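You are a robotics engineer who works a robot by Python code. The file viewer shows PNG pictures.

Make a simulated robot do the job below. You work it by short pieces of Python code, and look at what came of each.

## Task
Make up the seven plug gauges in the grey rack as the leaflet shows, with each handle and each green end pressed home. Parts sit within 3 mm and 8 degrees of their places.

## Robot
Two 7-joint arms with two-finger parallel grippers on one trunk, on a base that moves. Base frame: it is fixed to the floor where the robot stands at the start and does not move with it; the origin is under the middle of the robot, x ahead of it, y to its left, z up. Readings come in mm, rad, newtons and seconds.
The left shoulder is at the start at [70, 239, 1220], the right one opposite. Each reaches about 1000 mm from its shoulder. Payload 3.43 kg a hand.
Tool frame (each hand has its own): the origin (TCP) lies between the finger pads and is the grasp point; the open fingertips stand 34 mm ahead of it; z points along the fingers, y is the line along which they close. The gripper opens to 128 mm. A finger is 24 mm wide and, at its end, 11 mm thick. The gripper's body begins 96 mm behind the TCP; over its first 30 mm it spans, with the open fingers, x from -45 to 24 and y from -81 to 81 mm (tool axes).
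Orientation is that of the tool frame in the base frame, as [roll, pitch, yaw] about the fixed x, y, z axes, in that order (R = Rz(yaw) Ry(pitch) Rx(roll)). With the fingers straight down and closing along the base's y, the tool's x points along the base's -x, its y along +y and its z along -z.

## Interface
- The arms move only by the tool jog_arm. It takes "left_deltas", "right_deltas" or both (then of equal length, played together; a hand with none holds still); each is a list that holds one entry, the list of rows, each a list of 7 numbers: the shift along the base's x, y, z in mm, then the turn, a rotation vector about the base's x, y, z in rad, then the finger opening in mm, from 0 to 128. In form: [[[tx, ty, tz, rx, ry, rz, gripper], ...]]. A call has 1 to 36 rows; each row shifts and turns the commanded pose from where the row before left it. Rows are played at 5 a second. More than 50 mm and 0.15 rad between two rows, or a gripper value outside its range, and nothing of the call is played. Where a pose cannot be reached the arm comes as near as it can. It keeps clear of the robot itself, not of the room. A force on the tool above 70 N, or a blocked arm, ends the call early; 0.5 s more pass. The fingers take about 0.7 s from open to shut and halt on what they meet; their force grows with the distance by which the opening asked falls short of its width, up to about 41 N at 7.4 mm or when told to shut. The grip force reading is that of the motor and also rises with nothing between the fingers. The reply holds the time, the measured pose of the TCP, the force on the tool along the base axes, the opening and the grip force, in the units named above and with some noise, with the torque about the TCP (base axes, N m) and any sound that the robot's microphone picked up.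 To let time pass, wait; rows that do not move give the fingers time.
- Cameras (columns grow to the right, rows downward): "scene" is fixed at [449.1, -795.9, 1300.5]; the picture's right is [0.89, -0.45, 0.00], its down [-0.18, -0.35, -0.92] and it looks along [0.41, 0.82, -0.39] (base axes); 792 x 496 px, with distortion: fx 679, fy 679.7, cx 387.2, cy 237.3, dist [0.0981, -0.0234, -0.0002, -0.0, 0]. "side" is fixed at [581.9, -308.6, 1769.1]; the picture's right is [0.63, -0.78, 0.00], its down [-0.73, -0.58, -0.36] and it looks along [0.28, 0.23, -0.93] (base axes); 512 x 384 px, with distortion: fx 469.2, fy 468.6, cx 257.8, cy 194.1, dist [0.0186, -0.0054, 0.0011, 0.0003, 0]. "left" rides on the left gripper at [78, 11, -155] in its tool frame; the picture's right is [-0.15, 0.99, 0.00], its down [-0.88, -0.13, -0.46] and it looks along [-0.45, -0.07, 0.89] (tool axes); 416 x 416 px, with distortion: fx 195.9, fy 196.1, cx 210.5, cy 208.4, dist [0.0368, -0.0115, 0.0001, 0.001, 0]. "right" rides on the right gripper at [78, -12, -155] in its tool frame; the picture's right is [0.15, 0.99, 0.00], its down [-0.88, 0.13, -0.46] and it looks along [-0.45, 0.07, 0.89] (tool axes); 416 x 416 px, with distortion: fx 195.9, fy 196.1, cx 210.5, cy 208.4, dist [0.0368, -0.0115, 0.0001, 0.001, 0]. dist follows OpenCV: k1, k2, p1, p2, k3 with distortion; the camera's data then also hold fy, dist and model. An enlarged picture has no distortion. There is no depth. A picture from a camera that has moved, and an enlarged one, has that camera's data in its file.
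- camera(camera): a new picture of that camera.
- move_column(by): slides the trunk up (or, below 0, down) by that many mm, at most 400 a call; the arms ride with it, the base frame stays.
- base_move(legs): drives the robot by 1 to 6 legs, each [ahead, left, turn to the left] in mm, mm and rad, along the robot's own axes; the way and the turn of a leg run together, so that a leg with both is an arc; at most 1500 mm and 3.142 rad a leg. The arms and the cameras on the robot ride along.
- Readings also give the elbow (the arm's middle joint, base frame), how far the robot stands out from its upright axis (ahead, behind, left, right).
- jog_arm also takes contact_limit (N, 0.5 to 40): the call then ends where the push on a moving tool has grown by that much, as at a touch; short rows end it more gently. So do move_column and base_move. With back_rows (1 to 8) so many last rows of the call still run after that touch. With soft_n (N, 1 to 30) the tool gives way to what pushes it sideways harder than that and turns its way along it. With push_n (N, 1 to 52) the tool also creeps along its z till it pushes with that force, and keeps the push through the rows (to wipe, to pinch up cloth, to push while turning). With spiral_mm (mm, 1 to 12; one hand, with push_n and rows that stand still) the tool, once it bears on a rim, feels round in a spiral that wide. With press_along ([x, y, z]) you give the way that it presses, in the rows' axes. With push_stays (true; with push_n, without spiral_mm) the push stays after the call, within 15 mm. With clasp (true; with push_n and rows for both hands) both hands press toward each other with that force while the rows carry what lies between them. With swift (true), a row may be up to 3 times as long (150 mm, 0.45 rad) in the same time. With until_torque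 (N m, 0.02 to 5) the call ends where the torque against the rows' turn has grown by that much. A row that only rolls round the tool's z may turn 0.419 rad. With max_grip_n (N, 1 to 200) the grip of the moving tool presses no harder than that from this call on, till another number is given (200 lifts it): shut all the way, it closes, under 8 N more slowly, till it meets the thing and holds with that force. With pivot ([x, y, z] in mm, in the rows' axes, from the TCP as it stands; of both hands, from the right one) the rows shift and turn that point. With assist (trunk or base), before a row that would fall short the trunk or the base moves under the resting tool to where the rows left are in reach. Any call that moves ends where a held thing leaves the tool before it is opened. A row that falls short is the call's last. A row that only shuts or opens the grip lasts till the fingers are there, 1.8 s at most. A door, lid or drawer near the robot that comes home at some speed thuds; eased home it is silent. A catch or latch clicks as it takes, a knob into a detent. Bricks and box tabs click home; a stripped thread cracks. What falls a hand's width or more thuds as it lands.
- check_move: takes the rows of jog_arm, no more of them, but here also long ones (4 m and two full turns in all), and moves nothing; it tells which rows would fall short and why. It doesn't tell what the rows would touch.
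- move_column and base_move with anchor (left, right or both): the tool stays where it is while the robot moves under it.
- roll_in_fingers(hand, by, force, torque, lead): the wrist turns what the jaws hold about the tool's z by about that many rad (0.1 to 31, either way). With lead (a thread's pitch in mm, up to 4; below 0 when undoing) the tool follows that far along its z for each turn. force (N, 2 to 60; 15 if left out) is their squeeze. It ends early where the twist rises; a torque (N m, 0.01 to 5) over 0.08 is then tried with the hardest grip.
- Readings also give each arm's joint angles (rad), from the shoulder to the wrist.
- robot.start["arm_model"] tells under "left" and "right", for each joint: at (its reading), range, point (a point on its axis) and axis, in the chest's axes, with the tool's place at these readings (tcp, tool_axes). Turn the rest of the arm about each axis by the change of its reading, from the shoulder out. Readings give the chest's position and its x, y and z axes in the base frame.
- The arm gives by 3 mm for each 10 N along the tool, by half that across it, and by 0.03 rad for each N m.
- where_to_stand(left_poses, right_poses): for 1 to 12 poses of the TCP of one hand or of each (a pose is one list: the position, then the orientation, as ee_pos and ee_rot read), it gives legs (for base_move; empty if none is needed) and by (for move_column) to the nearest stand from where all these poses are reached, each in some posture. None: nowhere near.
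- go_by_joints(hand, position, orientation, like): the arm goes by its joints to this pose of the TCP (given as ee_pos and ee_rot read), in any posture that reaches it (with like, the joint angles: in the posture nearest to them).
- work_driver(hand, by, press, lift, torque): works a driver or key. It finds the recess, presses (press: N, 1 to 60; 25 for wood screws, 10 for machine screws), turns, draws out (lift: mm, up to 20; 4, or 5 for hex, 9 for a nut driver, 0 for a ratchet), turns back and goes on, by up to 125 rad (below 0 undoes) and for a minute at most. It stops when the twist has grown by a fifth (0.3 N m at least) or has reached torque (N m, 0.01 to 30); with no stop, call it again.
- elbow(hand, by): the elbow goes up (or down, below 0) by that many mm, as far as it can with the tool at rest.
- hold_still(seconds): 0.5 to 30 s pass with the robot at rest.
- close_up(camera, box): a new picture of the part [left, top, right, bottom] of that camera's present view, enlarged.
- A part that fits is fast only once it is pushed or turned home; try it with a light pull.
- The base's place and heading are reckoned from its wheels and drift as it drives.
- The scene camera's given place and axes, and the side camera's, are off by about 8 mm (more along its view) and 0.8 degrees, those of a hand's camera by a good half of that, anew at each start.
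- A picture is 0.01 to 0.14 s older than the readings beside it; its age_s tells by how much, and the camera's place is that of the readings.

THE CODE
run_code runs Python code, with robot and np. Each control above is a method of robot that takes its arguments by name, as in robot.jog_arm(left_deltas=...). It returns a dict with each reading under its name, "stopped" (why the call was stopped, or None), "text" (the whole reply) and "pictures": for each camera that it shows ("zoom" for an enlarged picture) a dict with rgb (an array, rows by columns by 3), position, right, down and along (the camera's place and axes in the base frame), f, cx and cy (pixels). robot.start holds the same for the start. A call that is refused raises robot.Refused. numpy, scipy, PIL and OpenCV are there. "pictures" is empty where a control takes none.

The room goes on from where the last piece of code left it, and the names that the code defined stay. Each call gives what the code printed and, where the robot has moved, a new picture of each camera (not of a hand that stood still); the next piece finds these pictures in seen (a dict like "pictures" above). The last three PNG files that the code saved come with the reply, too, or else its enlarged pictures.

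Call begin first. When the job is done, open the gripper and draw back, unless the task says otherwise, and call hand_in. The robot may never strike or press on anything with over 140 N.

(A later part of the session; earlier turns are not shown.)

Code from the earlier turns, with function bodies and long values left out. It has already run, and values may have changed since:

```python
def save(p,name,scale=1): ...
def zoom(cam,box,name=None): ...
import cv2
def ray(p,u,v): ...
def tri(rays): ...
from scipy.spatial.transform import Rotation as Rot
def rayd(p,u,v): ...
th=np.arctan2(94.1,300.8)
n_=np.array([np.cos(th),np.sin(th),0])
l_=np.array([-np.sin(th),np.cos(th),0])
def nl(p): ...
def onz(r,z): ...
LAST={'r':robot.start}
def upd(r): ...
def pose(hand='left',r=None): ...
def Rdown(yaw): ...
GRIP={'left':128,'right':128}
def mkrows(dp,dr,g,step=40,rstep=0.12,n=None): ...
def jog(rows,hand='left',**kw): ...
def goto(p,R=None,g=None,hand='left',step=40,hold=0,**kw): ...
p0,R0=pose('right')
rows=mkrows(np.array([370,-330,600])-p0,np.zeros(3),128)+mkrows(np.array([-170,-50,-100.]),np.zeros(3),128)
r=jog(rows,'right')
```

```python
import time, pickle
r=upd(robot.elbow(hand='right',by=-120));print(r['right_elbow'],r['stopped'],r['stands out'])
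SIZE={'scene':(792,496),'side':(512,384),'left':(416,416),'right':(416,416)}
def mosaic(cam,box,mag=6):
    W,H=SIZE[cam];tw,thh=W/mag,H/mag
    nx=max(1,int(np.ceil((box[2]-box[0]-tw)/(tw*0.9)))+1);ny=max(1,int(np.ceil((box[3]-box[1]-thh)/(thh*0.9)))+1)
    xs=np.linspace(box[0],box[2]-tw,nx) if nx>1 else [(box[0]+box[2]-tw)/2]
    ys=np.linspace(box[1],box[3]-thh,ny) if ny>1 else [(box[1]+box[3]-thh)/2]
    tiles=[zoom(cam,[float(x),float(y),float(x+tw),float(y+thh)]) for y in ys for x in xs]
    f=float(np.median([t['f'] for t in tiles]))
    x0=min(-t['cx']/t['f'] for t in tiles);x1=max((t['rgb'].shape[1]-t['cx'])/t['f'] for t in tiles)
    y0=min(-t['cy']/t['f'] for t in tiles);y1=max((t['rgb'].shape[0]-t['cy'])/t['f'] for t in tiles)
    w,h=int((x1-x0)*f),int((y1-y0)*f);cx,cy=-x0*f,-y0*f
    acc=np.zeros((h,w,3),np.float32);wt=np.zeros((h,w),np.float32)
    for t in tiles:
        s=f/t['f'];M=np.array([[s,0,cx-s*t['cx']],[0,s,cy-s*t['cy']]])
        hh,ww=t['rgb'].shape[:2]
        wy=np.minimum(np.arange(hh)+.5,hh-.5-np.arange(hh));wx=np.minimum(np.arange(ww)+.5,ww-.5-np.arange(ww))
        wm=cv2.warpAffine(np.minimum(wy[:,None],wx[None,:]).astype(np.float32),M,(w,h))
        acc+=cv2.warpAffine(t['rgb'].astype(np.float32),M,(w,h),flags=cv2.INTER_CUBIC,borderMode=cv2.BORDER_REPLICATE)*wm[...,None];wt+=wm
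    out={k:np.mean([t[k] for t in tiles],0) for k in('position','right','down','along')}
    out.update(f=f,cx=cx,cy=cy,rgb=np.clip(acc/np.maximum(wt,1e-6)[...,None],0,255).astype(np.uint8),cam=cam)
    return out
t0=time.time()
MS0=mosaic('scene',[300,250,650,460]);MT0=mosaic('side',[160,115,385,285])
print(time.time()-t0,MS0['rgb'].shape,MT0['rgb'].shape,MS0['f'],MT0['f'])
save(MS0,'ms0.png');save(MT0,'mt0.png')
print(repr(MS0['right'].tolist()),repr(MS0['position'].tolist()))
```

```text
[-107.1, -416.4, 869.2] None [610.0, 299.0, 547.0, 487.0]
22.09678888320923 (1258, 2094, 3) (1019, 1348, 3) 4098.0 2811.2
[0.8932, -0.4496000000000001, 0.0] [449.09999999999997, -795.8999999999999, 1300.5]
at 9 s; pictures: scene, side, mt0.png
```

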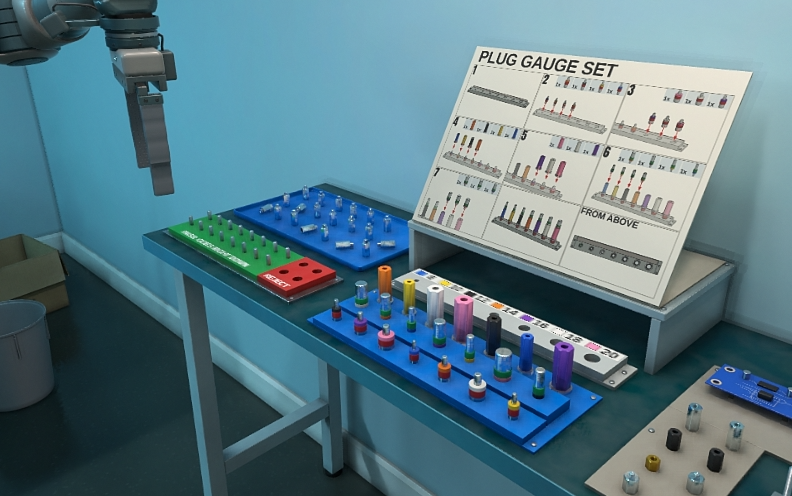

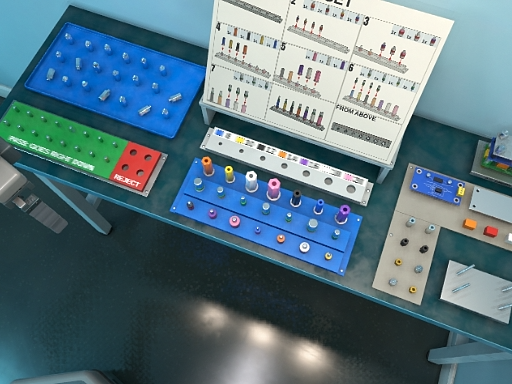

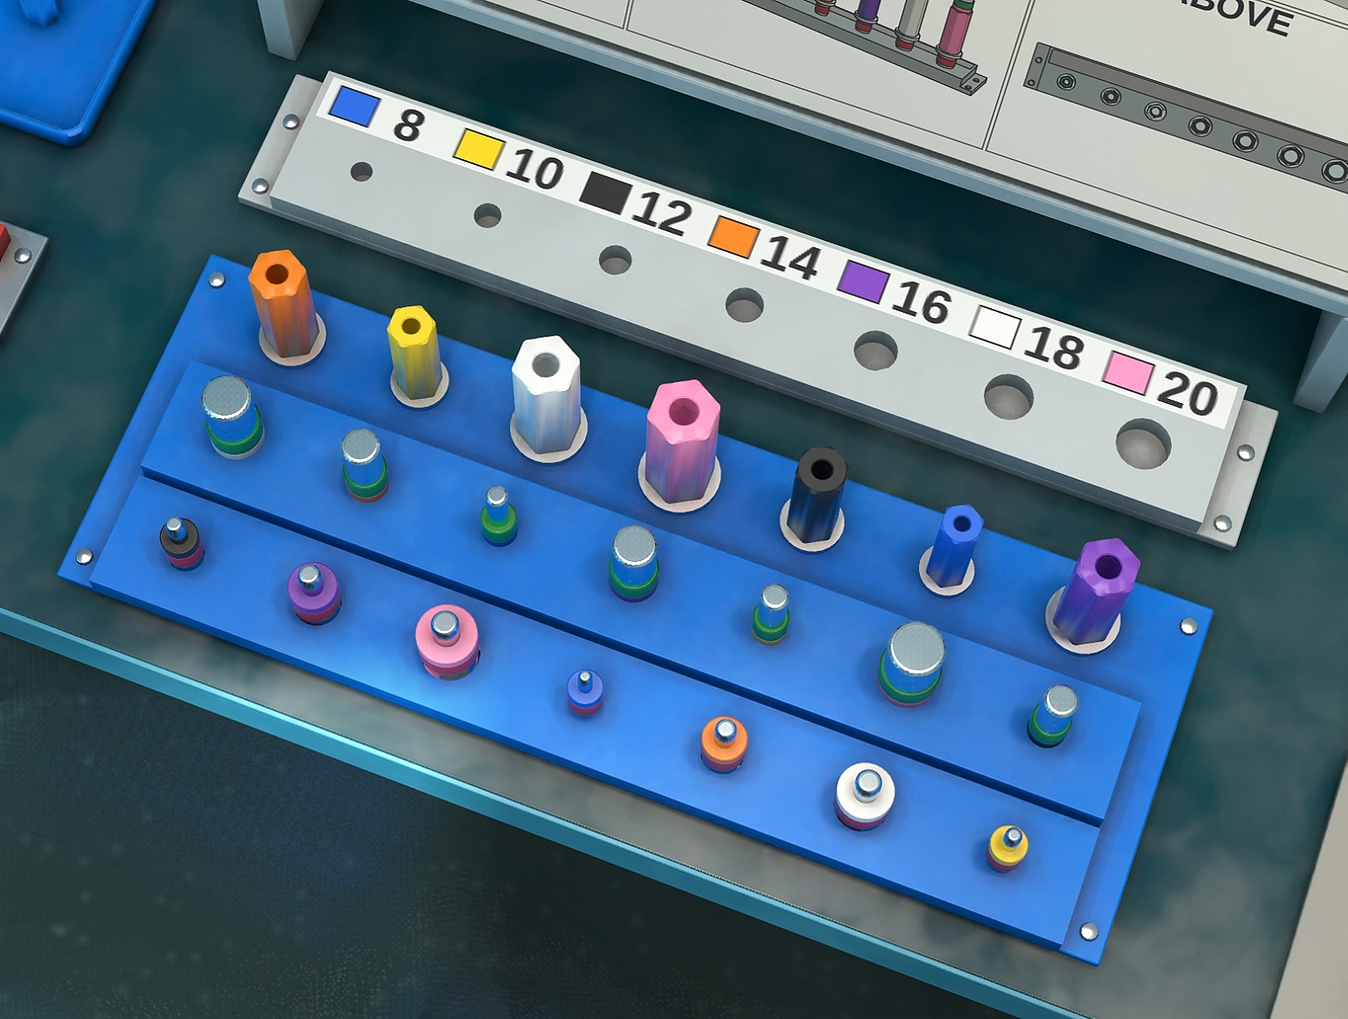

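View /workdir/runs/start0/ms0.png

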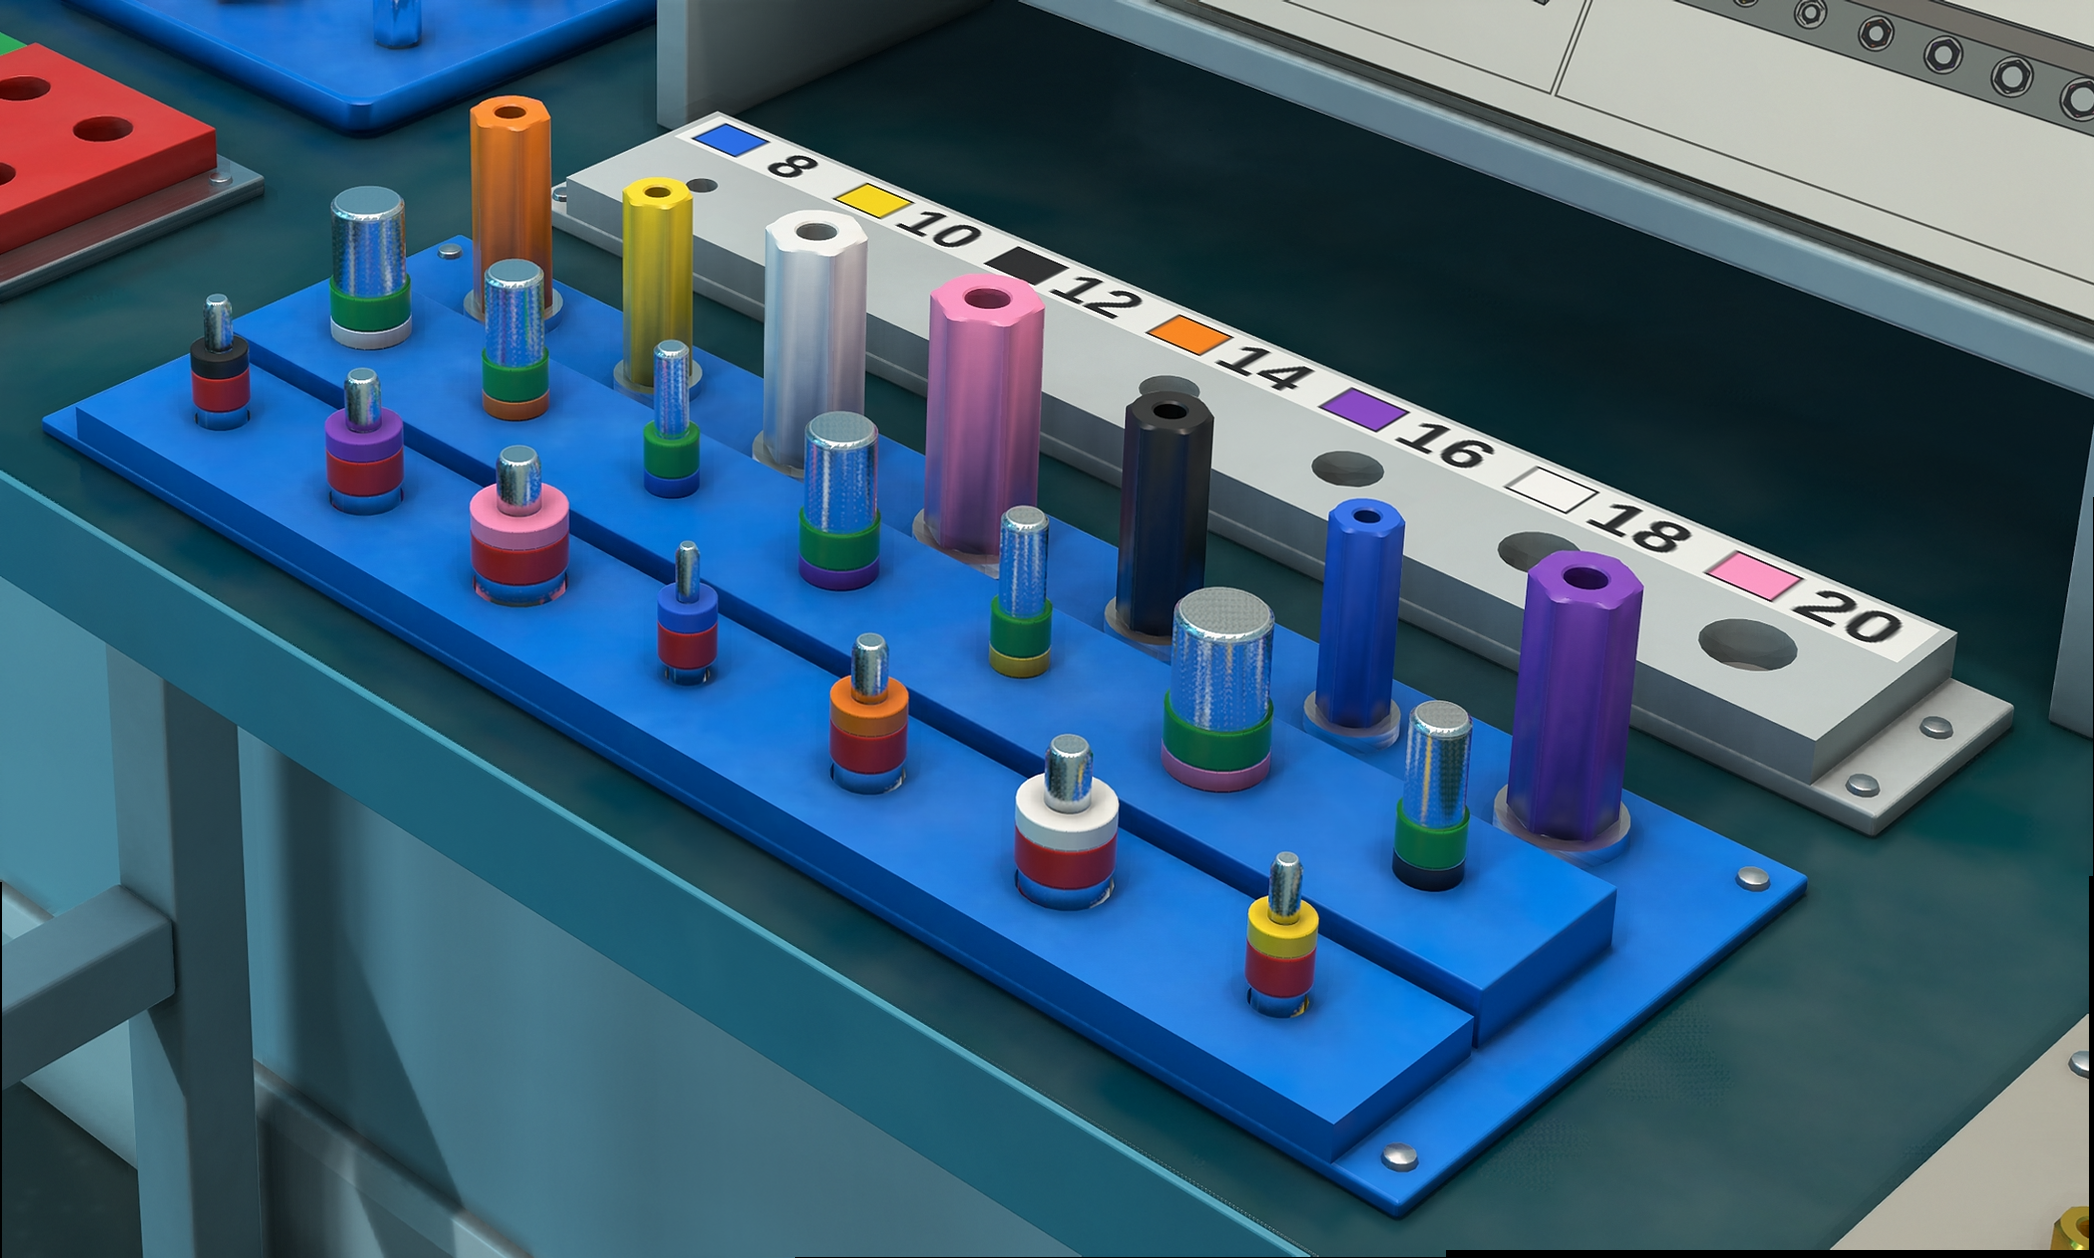

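```python
r=upd(robot.base_move(legs=[[345,-240,0]]));print(r['text'])
```

```text
time: 11.8
left_ee_pos: [908.8, -74.5, 1044.3]
left_ee_rot: [-3.141, -0.003, 3.141]
left_contact_force: [-0.1, -0.4, 0.4]
left_moment: [-0.05, 0.01, 0.0]
left_opening: 127.9
left_grip_force: 0.1
left_joint angles: [1.457, 0.635, -1.234, 1.922, -1.566, 1.854, -1.869]
left_elbow: [780.6, 226.3, 1188.8]
right_ee_pos: [550.6, -622.2, 498.4]
right_ee_rot: [3.14, -0.006, 3.138]
right_contact_force: [0.7, -0.9, 0.0]
right_moment: [0.0, 0.04, 0.0]
right_opening: 128.3
right_grip_force: 0.0
right_joint angles: [-0.55, 0.424, -0.037, 1.836, -2.784, 1.257, -2.993]
right_elbow: [240.4, -655.8, 868.3]
trunk travel left (down, up): [-699.0, 241.0]
robot x, y, heading: [349.9, -244.2, 0.001]
stands out: [611.0, 299.0, 546.0, 487.0]
chest position: [350.7, -242.0, 1218.7]
chest axes: [[1.0, -0.0017, -0.0027], [0.0017, 1.0, 0.0004], [0.0027, -0.0004, 1.0]]
at 12 s; pictures: scene, right, left, side
```

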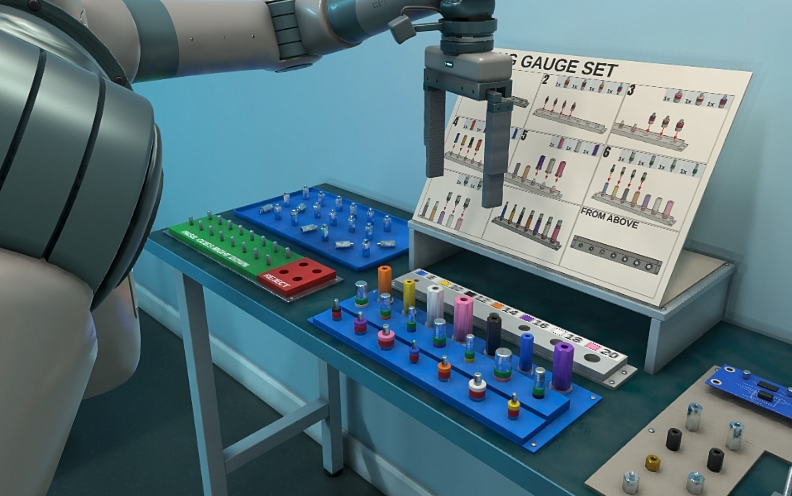

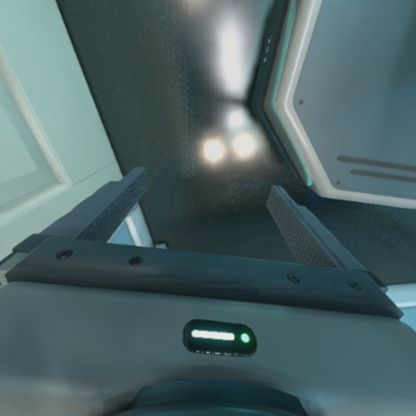

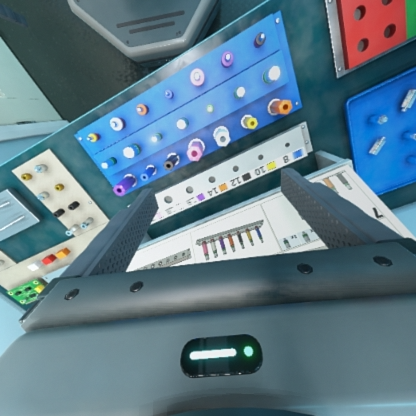

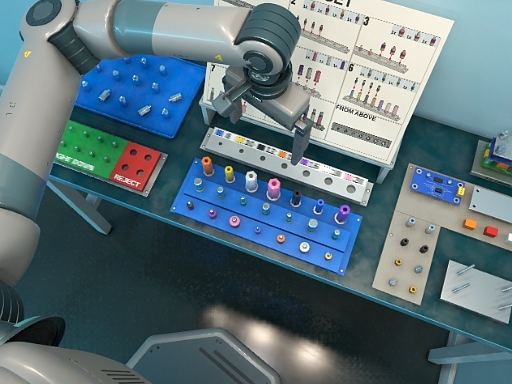

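```python
def W(n,l,z): return n*n_+l*l_+np.array([0,0,float(z)])
r=goto(W(890,-368,945),Rdown(th),hold=2);print(r['text'])
print(nl(pose()[0]))
for i in range(4):
    rr=robot.close_up(camera='left',box=[100,50,300,250]);z=rr['pictures']['zoom']
    print(z['position'],z['right'].tolist(),z['along'].tolist(),z['f'],z['cx'],z['cy'],rr.get('left_ee_pos'))
print(rr['text'])
```

```text
time: 13.3
left_ee_pos: [957.9, -85.0, 944.0]
left_ee_rot: [3.139, 0.006, -2.838]
left_contact_force: [0.3, -0.3, -0.4]
left_mean force: [0.56, -0.2, -0.5]
left_moment: [0.01, 0.01, -0.02]
left_opening: 127.9
left_grip_force: 0.0
left_joint angles: [1.367, 0.586, -1.375, 1.756, -1.731, 1.682, -1.693]
left_elbow: [787.6, 207.3, 1149.6]
right_ee_pos: [550.4, -622.1, 498.6]
right_ee_rot: [3.14, -0.006, 3.138]
right_contact_force: [-0.7, -0.5, -0.7]
right_mean force: [-0.05, 0.02, -0.19]
right_moment: [-0.01, 0.01, -0.01]
right_opening: 128.3
right_grip_force: 0.1
right_joint angles: [-0.55, 0.426, -0.038, 1.836, -2.784, 1.255, -2.991]
right_elbow: [240.4, -655.8, 868.3]
left joints allow a turn about the tool's z of: [1.222, -4.712]
trunk travel left (down, up): [-699.0, 241.0]
robot x, y, heading: [349.9, -244.2, 0.001]
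stands out: [661.0, 299.0, 525.0, 488.0]
chest position: [350.5, -241.8, 1219.0]
chest axes: [[1.0, -0.0016, -0.0024], [0.0016, 1.0, 0.0003], [0.0024, -0.0003, 1.0]]
[ 888.83 -367.12  944.  ]
[ 880.7  -97.9 1098.9] [-0.1559, 0.9878, 0.0042] [0.4533, 0.0753, -0.8882] 411.6 229.7 327.5 None
[ 880.7  -97.9 1098.9] [-0.1559, 0.9878, 0.0042] [0.4533, 0.0753, -0.8882] 411.6 229.7 327.5 None
[ 880.7  -97.9 1098.9] [-0.1559, 0.9878, 0.0042] [0.4533, 0.0753, -0.8882] 411.6 229.7 327.5 None
[ 880.7  -97.9 1098.9] [-0.1559, 0.9878, 0.0042] [0.4533, 0.0753, -0.8882] 411.6 229.7 327.5 None
2.10 times; it has an f, cx and cy of its own
at 13 s; pictures: scene, left, side, 053_zoom.png, 054_zoom.png, 055_zoom.png
```

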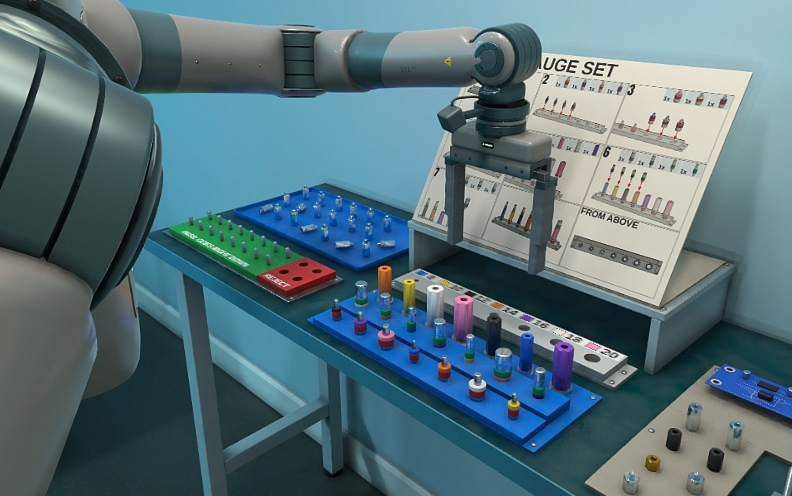

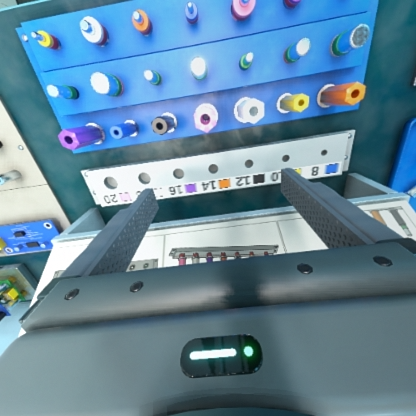

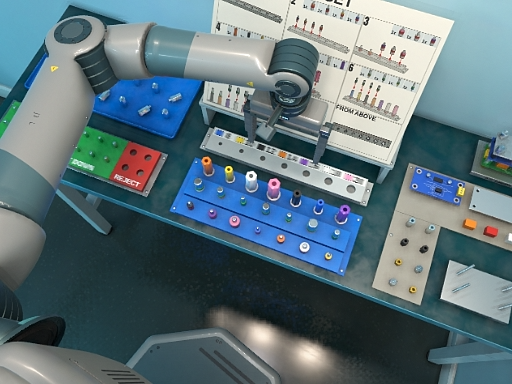

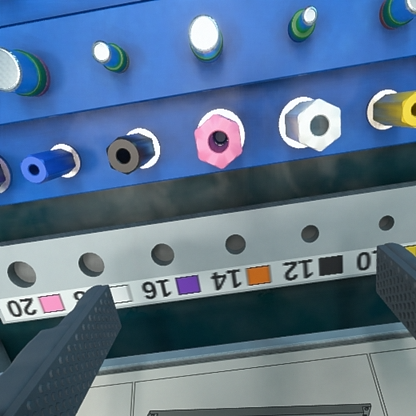

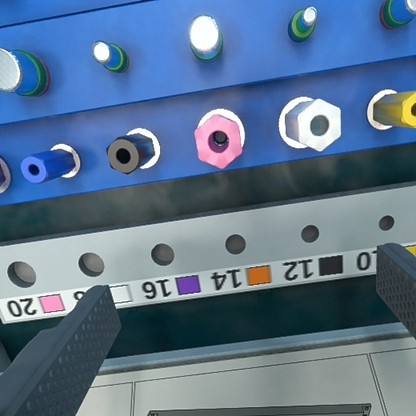

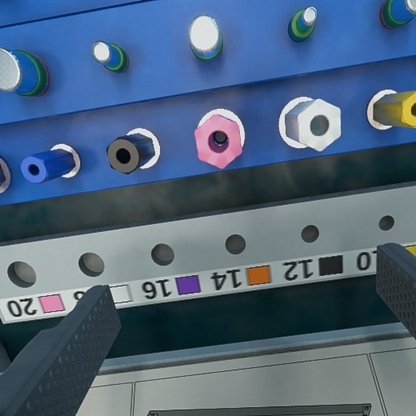

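```python
def err(p,R,r=None):
    p0,R0=pose('left',r);return nl(p0-p),nl(Rot.from_matrix(R0@R.T).as_rotvec())*1000
tp,tR=W(890,-368,945),Rdown(th)
for i in range(4):
    r=upd(robot.hold_still(seconds=0.5));print(*err(tp,tR),r['left_mean force'])
for i in range(4):
    r=goto(tp,tR,hold=1);print('corr',*err(tp,tR),r['time'],list(r['pictures']))
for d in [0.5,0.5,0.5,-0.5,-0.5,-0.5]:
    r=jog([[*(n_*d),0,0,0,128]]);print('n step',d,*err(tp,tR))
for d in [0.5,0.5,0.5,-0.5,-0.5,-0.5]:
    r=jog([[*(l_*d),0,0,0,128]]);print('l step',d,*err(tp,tR))
```

```text
[-1.36  0.94 -0.9 ] [ 2.59 -6.    0.41] [0.4, -0.27, -0.09]
[-1.26  0.91 -0.9 ] [ 2.59 -6.    0.41] [-0.07, 0.52, 0.37]
[-1.26  0.91 -0.9 ] [ 2.59 -6.    0.41] [0.41, 0.07, -0.16]
[-1.26  0.91 -0.9 ] [ 2.59 -6.    0.41] [0.28, 0.39, 0.02]
corr [-0.45 -0.5   1.3 ] [-2.59  1.   -0.59] 15.9 []
corr [0.56 1.39 0.6 ] [-2.59  1.   -0.59] 16.4 []
corr [ 0.51 -1.11  0.6 ] [-2.59  1.    1.41] 16.9 []
corr [ 0.64 -1.36  0.4 ] [10.59  3.   -0.61] 17.6 []
n step 0.5 [1.98 0.21 0.3 ] [10.6   2.99 -1.61]
n step 0.5 [2.13 0.37 0.4 ] [10.59  3.   -0.61]
n step 0.5 [1.94 0.43 0.9 ] [10.59  3.   -0.61]
n step -0.5 [2.07 0.5  0.9 ] [10.59  3.   -0.61]
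n step -0.5 [1.46 0.58 0.2 ] [10.59  3.   -0.61]
n step -0.5 [ 0.16  1.1  -0.5 ] [10.6   2.99 -1.61]
l step 0.5 [ 0.06  1.13 -0.5 ] [10.59  3.   -0.61]
l step 0.5 [-0.62  2.28  1.  ] [10.59  3.   -0.61]
l step 0.5 [-0.53  2.25  1.1 ] [10.59  3.   -0.61]
l step -0.5 [-0.03  1.16  0.8 ] [10.59  3.   -0.61]
l step -0.5 [0.24 0.02 1.3 ] [10.59  3.   -0.61]
l step -0.5 [ 0.11 -0.04  1.3 ] [10.59  3.   -0.61]
at 22 s; pictures: scene, side
```

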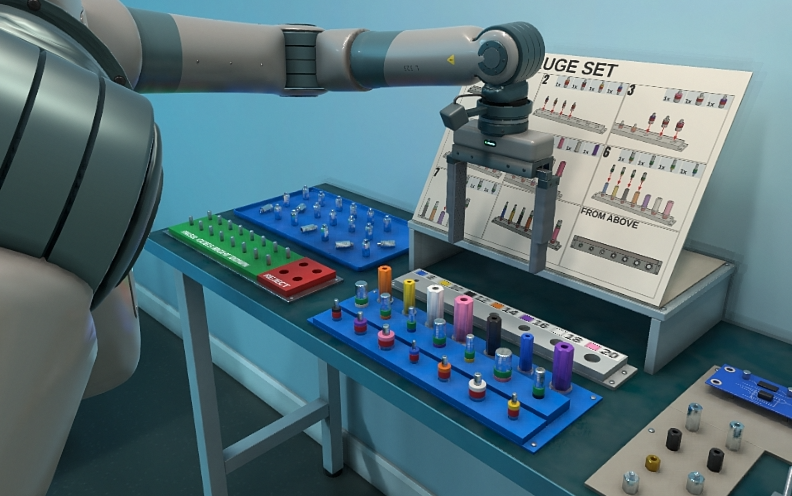

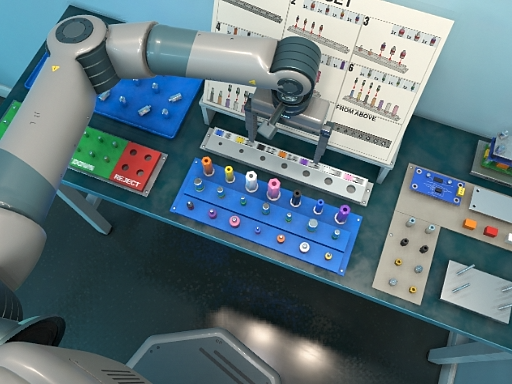

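```python
VIEWS=[]
def camR(p): 
    M=np.stack([p['right'],p['down'],p['along']],1);U,_,Vt=np.linalg.svd(M);return U@Vt
def projd(p,X):
    K=np.array([[p['f'],0,p['cx']],[0,p['fy'],p['cy']],[0,0,1.]])
    Xc=(np.atleast_2d(X)-p['position'])@camR(p)
    return cv2.projectPoints(Xc.astype(float),np.zeros(3),np.zeros(3),K,np.array(p['dist'],float))[0][:,0]
def handview(mag=4):
    r=upd(robot.hold_still(seconds=0.5))
    c=robot.camera(camera='left')['pictures']['left']
    X=np.array([W(n,l,z) for n in(720,930) for l in(-570,-170) for z in(790,860)])
    uv=projd(c,X);box=[max(4,uv[:,0].min()),max(4,uv[:,1].min()),min(412,uv[:,0].max()),min(285,uv[:,1].max())]
    m=mosaic('left',box,mag);m['tool']=pose();return m
t0=time.time()
for (n,l,z,yw) in [(890,-368,945,0),(890,-250,925,0),(890,-490,925,0),(800,-480,925,0),(800,-368,935,0),(800,-255,925,0)]:
    goto(W(n,l,z),Rdown(th+yw),hold=1)
    VIEWS.append(handview());print(nl(VIEWS[-1]['tool'][0]),VIEWS[-1]['rgb'].shape,time.time()-t0)
save(VIEWS[0],'a.png');save(VIEWS[4],'b.png')
```

```text
[ 890.7  -367.49  944.3 ] (875, 1623, 3) 17.475929021835327
[ 889.55 -249.26  922.9 ] (956, 1115, 3) 28.27230167388916
[ 887.78 -491.06  926.8 ] (866, 1305, 3) 43.50234413146973
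[ 803.58 -480.54  926.8 ] (888, 1192, 3) 57.99648094177246
[ 799.02 -369.51  932.6 ] (829, 1564, 3) 72.61250162124634
[ 802.31 -255.49  925.6 ] (787, 1126, 3) 79.18248105049133
at 35 s; pictures: scene, left, side, a.png, b.png
```

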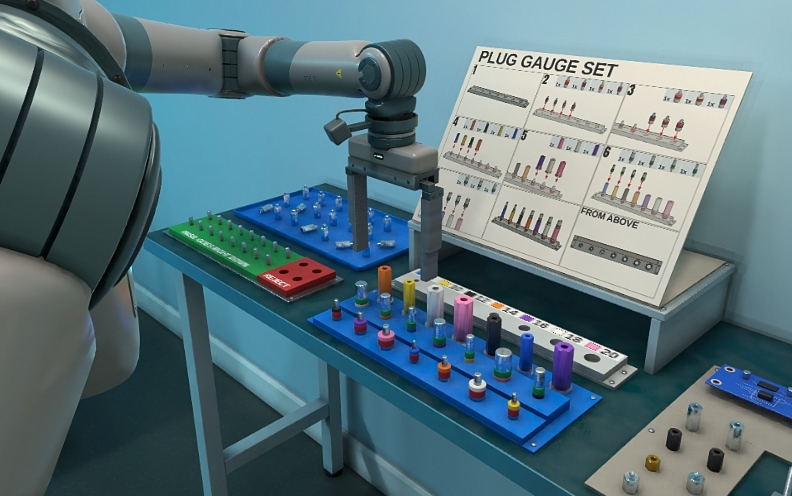

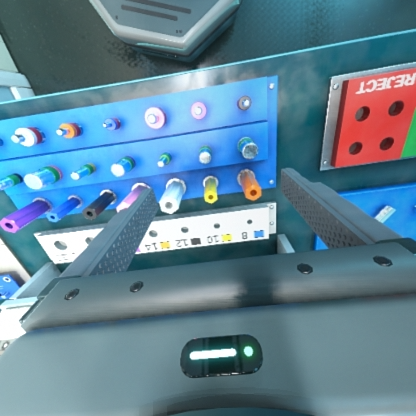

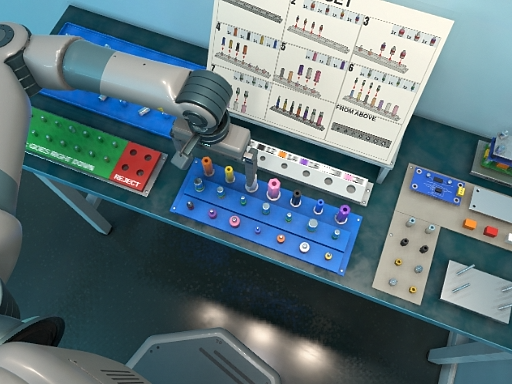

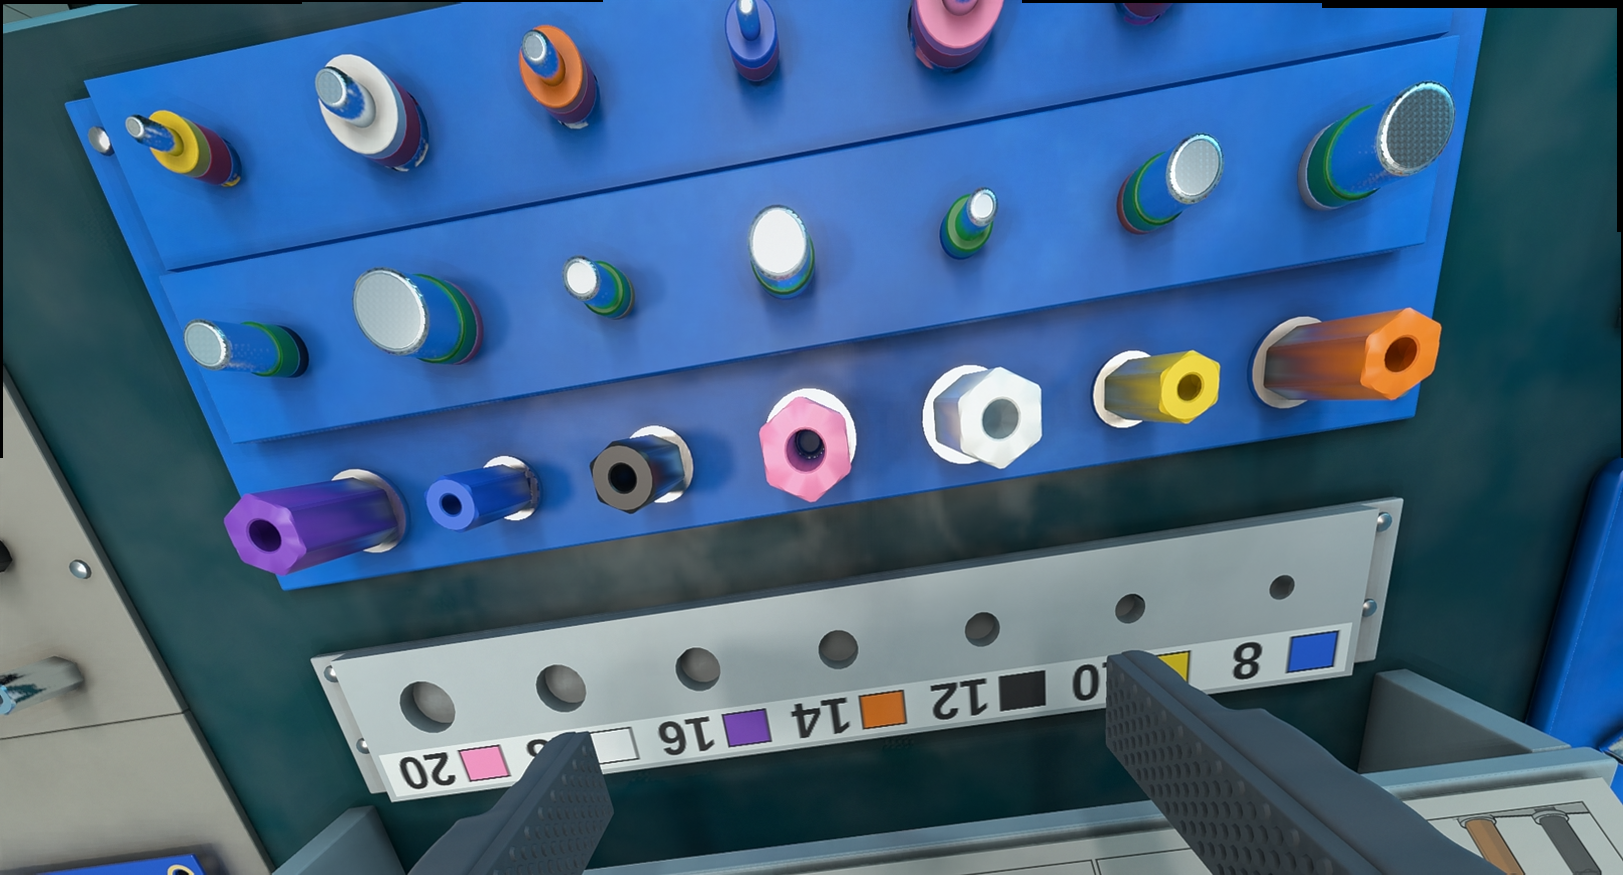

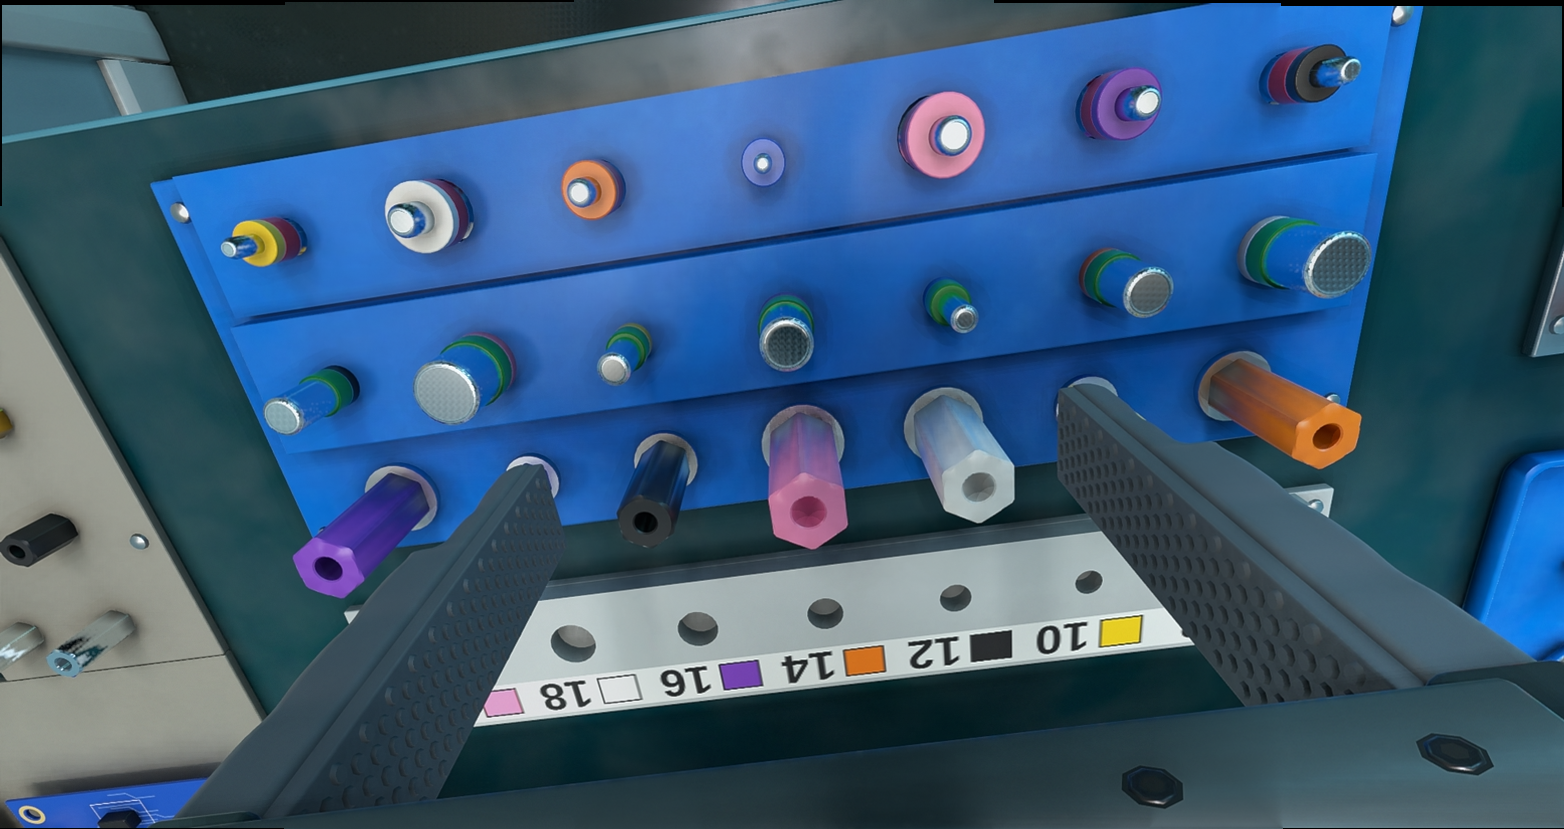

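```python
def Rt(yw=0,pit=0,rol=0): return Rot.from_rotvec(l_*pit).as_matrix()@Rot.from_rotvec(n_*rol).as_matrix()@Rdown(th+yw)
t0=time.time()
for (n,l,z,yw,pit,rol) in [(830,-330,950,1.3,0,0),(840,-368,960,0,0,0.35),(830,-400,950,-0.95,0,0),(840,-368,960,0,0,-0.35),(850,-368,940,0,-0.35,0)]:
    p0,R0=pose();rows=mkrows(W(n,l,z)-p0,Rot.from_matrix(Rt(yw,pit,rol)@R0.T).as_rotvec(),128)
    c=robot.check_move(left_deltas=[rows])['text']
    if 'every row' not in c: print('skip',c);continue
    goto(W(n,l,z),Rt(yw,pit,rol),hold=1)
    VIEWS.append(handview());print(nl(VIEWS[-1]['tool'][0]),VIEWS[-1]['rgb'].shape,time.time()-t0)
goto(W(850,-368,960),Rt())
print(len(VIEWS))
```

```text
[ 828.58 -327.94  950.3 ] (1097, 1250, 3) 13.408527374267578
[ 839.17 -368.45  958.6 ] (931, 1240, 3) 27.965915203094482
[ 831.15 -398.11  950.9 ] (1119, 1258, 3) 42.10635495185852
[ 836.66 -366.09  958.2 ] (964, 1294, 3) 53.89761185646057
[ 850.85 -368.96  940.9 ] (868, 1622, 3) 67.63772916793823
11
at 50 s; pictures: scene, left, side, 246_zoom.png, 247_zoom.png, 248_zoom.png
```

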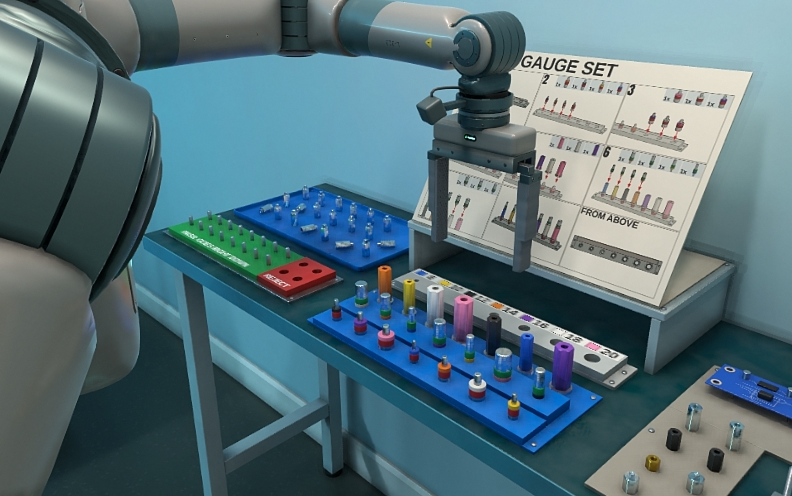

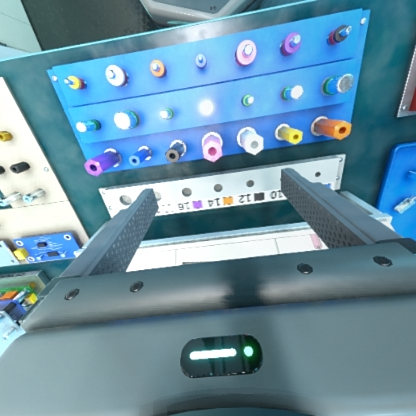

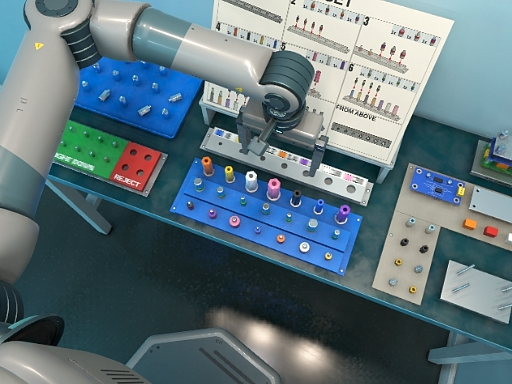

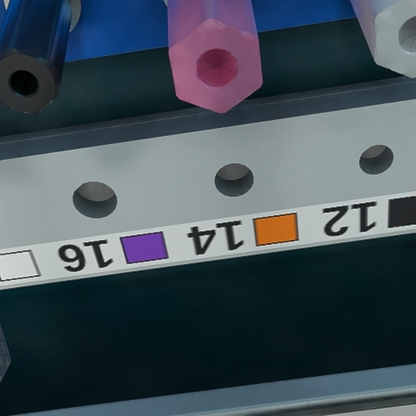

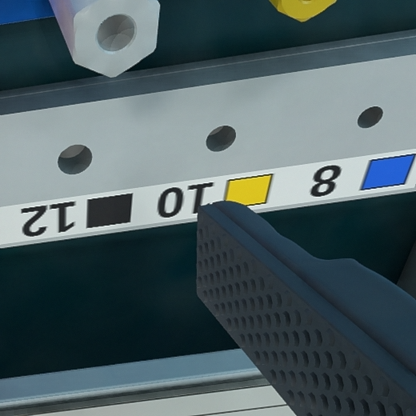

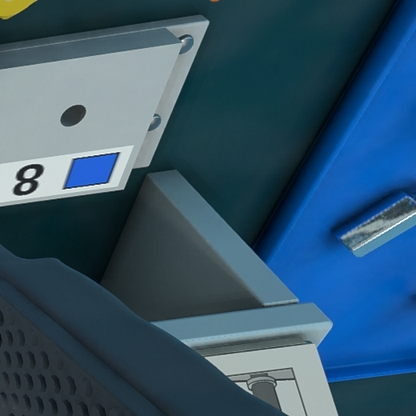

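```python
from scipy.optimize import least_squares
from scipy.ndimage import map_coordinates, gaussian_filter1d
COL={8:'blue',10:'yellow',12:'black',14:'orange',16:'purple',18:'white',20:'pink'}
ALLV=VIEWS+[MS0,MT0]
man={0:dict(h8=(1282,587),h10=(1130,608),h12=(982,629),h14=(838,649),h16=(698,668),h18=(561,687),h20=(427,706),
 H14=(1401,354),H10=(1189,386),H18=(999,418),H20=(807,448),H12=(622,478),H8=(451,504),H16=(264,535),
 G18=(1416,128),G14=(1195,168),G8=(982,205),G16=(778,242),G10=(581,278),G20=(389,311),G12=(206,344),R14=(537,47),R18=(333,86),R10=(135,126)),
4:dict(h10=(1089,582),h12=(956,598),h14=(825,613),h16=(698,628),h18=(573,643),H14=(1326,434),H18=(978,486),H20=(808,510),H12=(645,522),H16=(327,566),
 G18=(1338,264),G14=(1149,293),G8=(964,319),G16=(787,344),G10=(615,368),G20=(446,393),G12=(284,415),
 R12=(1350,69),R16=(1147,102),R20=(954,134),R8=(763,163),R14=(579,192),R18=(403,220),R10=(231,247)),
11:dict(h8=(701,185),h16=(1347,468),h20=(1748,644),H14=(509,112),H10=(657,192),H18=(816,232),H20=(987,298),H12=(1169,411),H8=(1366,516),H16=(1586,577),
 G18=(368,202),G14=(514,273),G8=(672,348),G16=(841,429),G10=(1024,517),G20=(1224,613),G12=(1440,717),
 R12=(217,299),R16=(361,375),R20=(518,455),R8=(687,545),R14=(870,641),R18=(1069,744),R10=(1287,858)),
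12:dict(h8=(361,171),h10=(487,215),h12=(615,260),h14=(744,305),h16=(876,350),h18=(1008,396),h20=(1143,443),
 H14=(276,274),H10=(411,326),H18=(545,364),H20=(684,411),H12=(821,470),H8=(961,524),H16=(1108,567),
 G18=(226,397),G14=(361,446),G8=(497,495),G16=(634,546),G10=(774,597),G20=(916,648),G12=(1061,700),
 R12=(174,525),R16=(309,574),R20=(445,624),R8=(585,678),R14=(726,729),R18=(868,781),R10=(1014,835))}
CAL={'left':np.zeros(6),'scene':np.zeros(6),'side':np.zeros(6),'right':np.zeros(6)}   # camera-frame corrections
def campose(p,cal=None,extra=None):
    c=(cal or CAL)[p['cam']]
    if '_R' not in p: p['_R']=camR(p)
    R=p['_R'];o=p['position']+R@c[:3];R=R@Rot.from_rotvec(c[3:]/1000).as_matrix()
    if extra is not None: o=o+R@extra[:3];R=R@Rot.from_rotvec(extra[3:]/1000).as_matrix()
    return o,R
def proj(p,X,cal=None,extra=None):
    o,R=campose(p,cal,extra);Xc=(np.atleast_2d(X)-o)@R
    return np.stack([p['cx']+p['f']*Xc[:,0]/Xc[:,2],p['cy']+p['f']*Xc[:,1]/Xc[:,2]],1)
def cray(p,u,v):
    o,R=campose(p);d=R@np.array([(u-p['cx'])/p['f'],(v-p['cy'])/p['f'],1]);return o,d/np.linalg.norm(d)
names=sorted({k for m in man.values() for k in m})
PT={k:tri([cray(ALLV[i],*m[k]) for i,m in man.items() if k in m])[0] for k in names}
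def unpack(x): return {'left':x[:6],'scene':x[6:12],'side':x[12:18]},dict(zip(names,x[18:].reshape(-1,3)))
def res(x):
    cal,P=unpack(x);out=[]
    for i,m in man.items(): out.append((proj(ALLV[i],np.array([P[k] for k in m]),cal)-np.array(list(m.values()))).ravel())
    out+=[x[:3]/3,x[3:6]/5,x[6:9]/10,x[9:12]/14,x[12:15]/10,x[15:18]/14]
    return np.concatenate(out)
s=least_squares(res,np.concatenate([np.zeros(18),np.array([PT[k] for k in names]).ravel()]))
cal,PT=unpack(s.x);CAL.update(cal);print(CAL,np.sqrt(np.mean(s.fun**2)))
for k in names: print(k,nl(PT[k]))
```

```text
{'left': array([  1.02,   1.49,   1.39, -17.12,   0.41,  -4.17]), 'scene': array([-8.39, 10.01, -5.  , 17.93, -9.06, -0.71]), 'side': array([ -0.38,   8.74, -17.56,  11.26,   0.63,   4.61]), 'right': array([0., 0., 0., 0., 0., 0.])} 0.5864655061990212
G10 [ 779.53 -415.36  848.88]
G12 [ 779.37 -520.98  848.73]
G14 [ 779.65 -257.46  849.33]
G16 [ 779.51 -362.78  849.15]
G18 [ 779.47 -204.98  849.75]
G20 [ 779.41 -468.37  848.95]
G8 [ 779.52 -310.36  849.42]
H10 [ 827.88 -257.55  854.5 ]
H12 [ 828.05 -415.62  856.14]
H14 [ 827.87 -204.7   858.45]
H16 [ 827.78 -521.27  860.06]
H18 [ 827.91 -310.26  862.35]
H20 [ 827.79 -362.79  864.36]
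H8 [ 828.03 -468.26  851.86]
R10 [ 730.79 -520.95  839.32]
R12 [ 730.92 -204.92  840.08]
R14 [ 730.94 -415.39  839.24]
R16 [ 731.01 -257.4   839.77]
R18 [ 730.83 -467.95  839.4 ]
R20 [ 731.29 -309.63  839.81]
R8 [ 730.8  -362.83  839.59]
h10 [ 898.27 -257.68  815.06]
h12 [ 898.44 -310.25  814.55]
h14 [ 898.64 -362.92  813.71]
h16 [ 898.51 -415.62  814.03]
h18 [ 898.38 -468.24  814.04]
h20 [ 898.58 -521.2   813.72]
h8 [ 898.56 -204.75  814.52]
at 50 s; pictures: none, as the robot has not moved
```

```python
def samp(p,X,extra=None):
    sh=X.shape[:-1];uv=proj(p,X.reshape(-1,3),extra=extra)
    if '_f' not in p: p['_f']=cv2.GaussianBlur(p['rgb'].astype(np.float32),(0,0),0.7)
    im=p['_f'];ok=(uv[:,0]>1)&(uv[:,1]>1)&(uv[:,0]<im.shape[1]-2)&(uv[:,1]<im.shape[0]-2)
    v=np.stack([map_coordinates(im[...,c],[uv[:,1],uv[:,0]],order=1,mode='nearest') for c in range(3)],-1)
    return v.reshape(*sh,3),ok.reshape(sh)
def fitcircle(p,c,r,win=1.5,pol=0,fixr=False,ang=None,iters=2,thr=4,tol=0.18):
    c=np.array(c,float);a=np.linspace(0,2*np.pi,72,endpoint=False) if ang is None else np.array(ang)
    D=np.cos(a)[:,None]*n_+np.sin(a)[:,None]*l_
    for it in range(iters):
        rs=np.arange(max(0.3,r-win),r+win,0.05)
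        v,ok=samp(p,c+D[:,None,:]*rs[None,:,None])
        g=gaussian_filter1d(v,3,axis=1,order=1,mode='nearest')/0.05
        m=np.linalg.norm(g,axis=2)/1.732 if pol==0 else pol*g.mean(2)
        j=m.argmax(1);good=ok.all(1)&(m.max(1)>thr)&(j>1)&(j<len(rs)-2)
        if good.sum()<12: return None
        Q=np.stack([np.cos(a),np.sin(a)],1)[good]*rs[j][good,None]
        if fixr: f=lambda x:np.linalg.norm(Q-x[:2],axis=1)-r+0*x[2]
        else: f=lambda x:np.linalg.norm(Q-x[:2],axis=1)-x[2]
        s=least_squares(f,[0,0,r],loss='cauchy',f_scale=0.3);s=least_squares(f,s.x,loss='cauchy',f_scale=0.08)
        c=c+s.x[0]*n_+s.x[1]*l_
        if not fixr: r=s.x[2]
        e=f(s.x);inl=np.abs(e)<tol
        win=max(0.7,win*0.6)
    return dict(c=c,r=r,q=inl.sum()/len(a),rms=float(np.sqrt(np.mean(e[inl]**2))) if inl.any() else 9)
RG={**{f'h{s}':s/2+0.3 for s in COL},**{f'H{s}':1.0+s*0.22 for s in COL}}
for k in RG:
    o=[fitcircle(ALLV[i],PT[k],RG[k],1.2,pol=1) for i in (0,4,11,12)]
    print(k,[(round(x['r'],2),round(x['q'],2)) if x else None for x in o])
```

```text
h8 [(np.float64(4.25), np.float64(1.0)), (np.float64(3.47), np.float64(0.29)), (np.float64(4.28), np.float64(0.86)), (np.float64(4.28), np.float64(1.0))]
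h10 [(np.float64(5.26), np.float64(1.0)), (np.float64(5.24), np.float64(0.99)), (np.float64(5.85), np.float64(0.17)), (np.float64(5.31), np.float64(1.0))]
h12 [(np.float64(6.27), np.float64(1.0)), (np.float64(6.25), np.float64(1.0)), (np.float64(6.66), np.float64(0.17)), (np.float64(6.29), np.float64(1.0))]
h14 [(np.float64(7.3), np.float64(1.0)), (np.float64(7.29), np.float64(0.99)), (np.float64(7.34), np.float64(0.64)), (np.float64(7.32), np.float64(1.0))]
h16 [(np.float64(8.29), np.float64(0.93)), (np.float64(8.29), np.float64(0.93)), (np.float64(8.41), np.float64(0.93)), (np.float64(8.31), np.float64(0.94))]
h18 [(np.float64(9.31), np.float64(1.0)), (np.float64(9.31), np.float64(1.0)), (np.float64(9.54), np.float64(0.6)), (np.float64(9.35), np.float64(1.0))]
h20 [(np.float64(10.33), np.float64(1.0)), (np.float64(10.0), np.float64(0.12)), (np.float64(10.45), np.float64(0.93)), (np.float64(10.35), np.float64(1.0))]
H8 [(np.float64(2.9), np.float64(0.86)), (np.float64(2.16), np.float64(0.35)), (np.float64(2.75), np.float64(1.0)), (np.float64(3.02), np.float64(1.0))]
H10 [(np.float64(3.25), np.float64(1.0)), (np.float64(3.51), np.float64(0.28)), (np.float64(3.09), np.float64(0.9)), (np.float64(3.31), np.float64(0.99))]
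H12 [(np.float64(4.05), np.float64(0.93)), (np.float64(3.72), np.float64(0.89)), (np.float64(3.54), np.float64(0.94)), (np.float64(3.86), np.float64(0.82))]
H14 [(np.float64(4.03), np.float64(1.0)), (np.float64(4.0), np.float64(0.92)), (np.float64(3.91), np.float64(0.86)), (np.float64(4.08), np.float64(1.0))]
H16 [(np.float64(4.44), np.float64(1.0)), (np.float64(4.41), np.float64(1.0)), (np.float64(4.39), np.float64(1.0)), (np.float64(4.54), np.float64(1.0))]
H18 [(np.float64(4.86), np.float64(1.0)), (np.float64(4.9), np.float64(0.92)), (np.float64(4.75), np.float64(0.93)), (np.float64(4.87), np.float64(1.0))]
H20 [(np.float64(5.27), np.float64(0.99)), (np.float64(5.32), np.float64(0.88)), (np.float64(5.16), np.float64(0.92)), (np.float64(5.32), np.float64(0.97))]
at 50 s; pictures: none, as the robot has not moved
```

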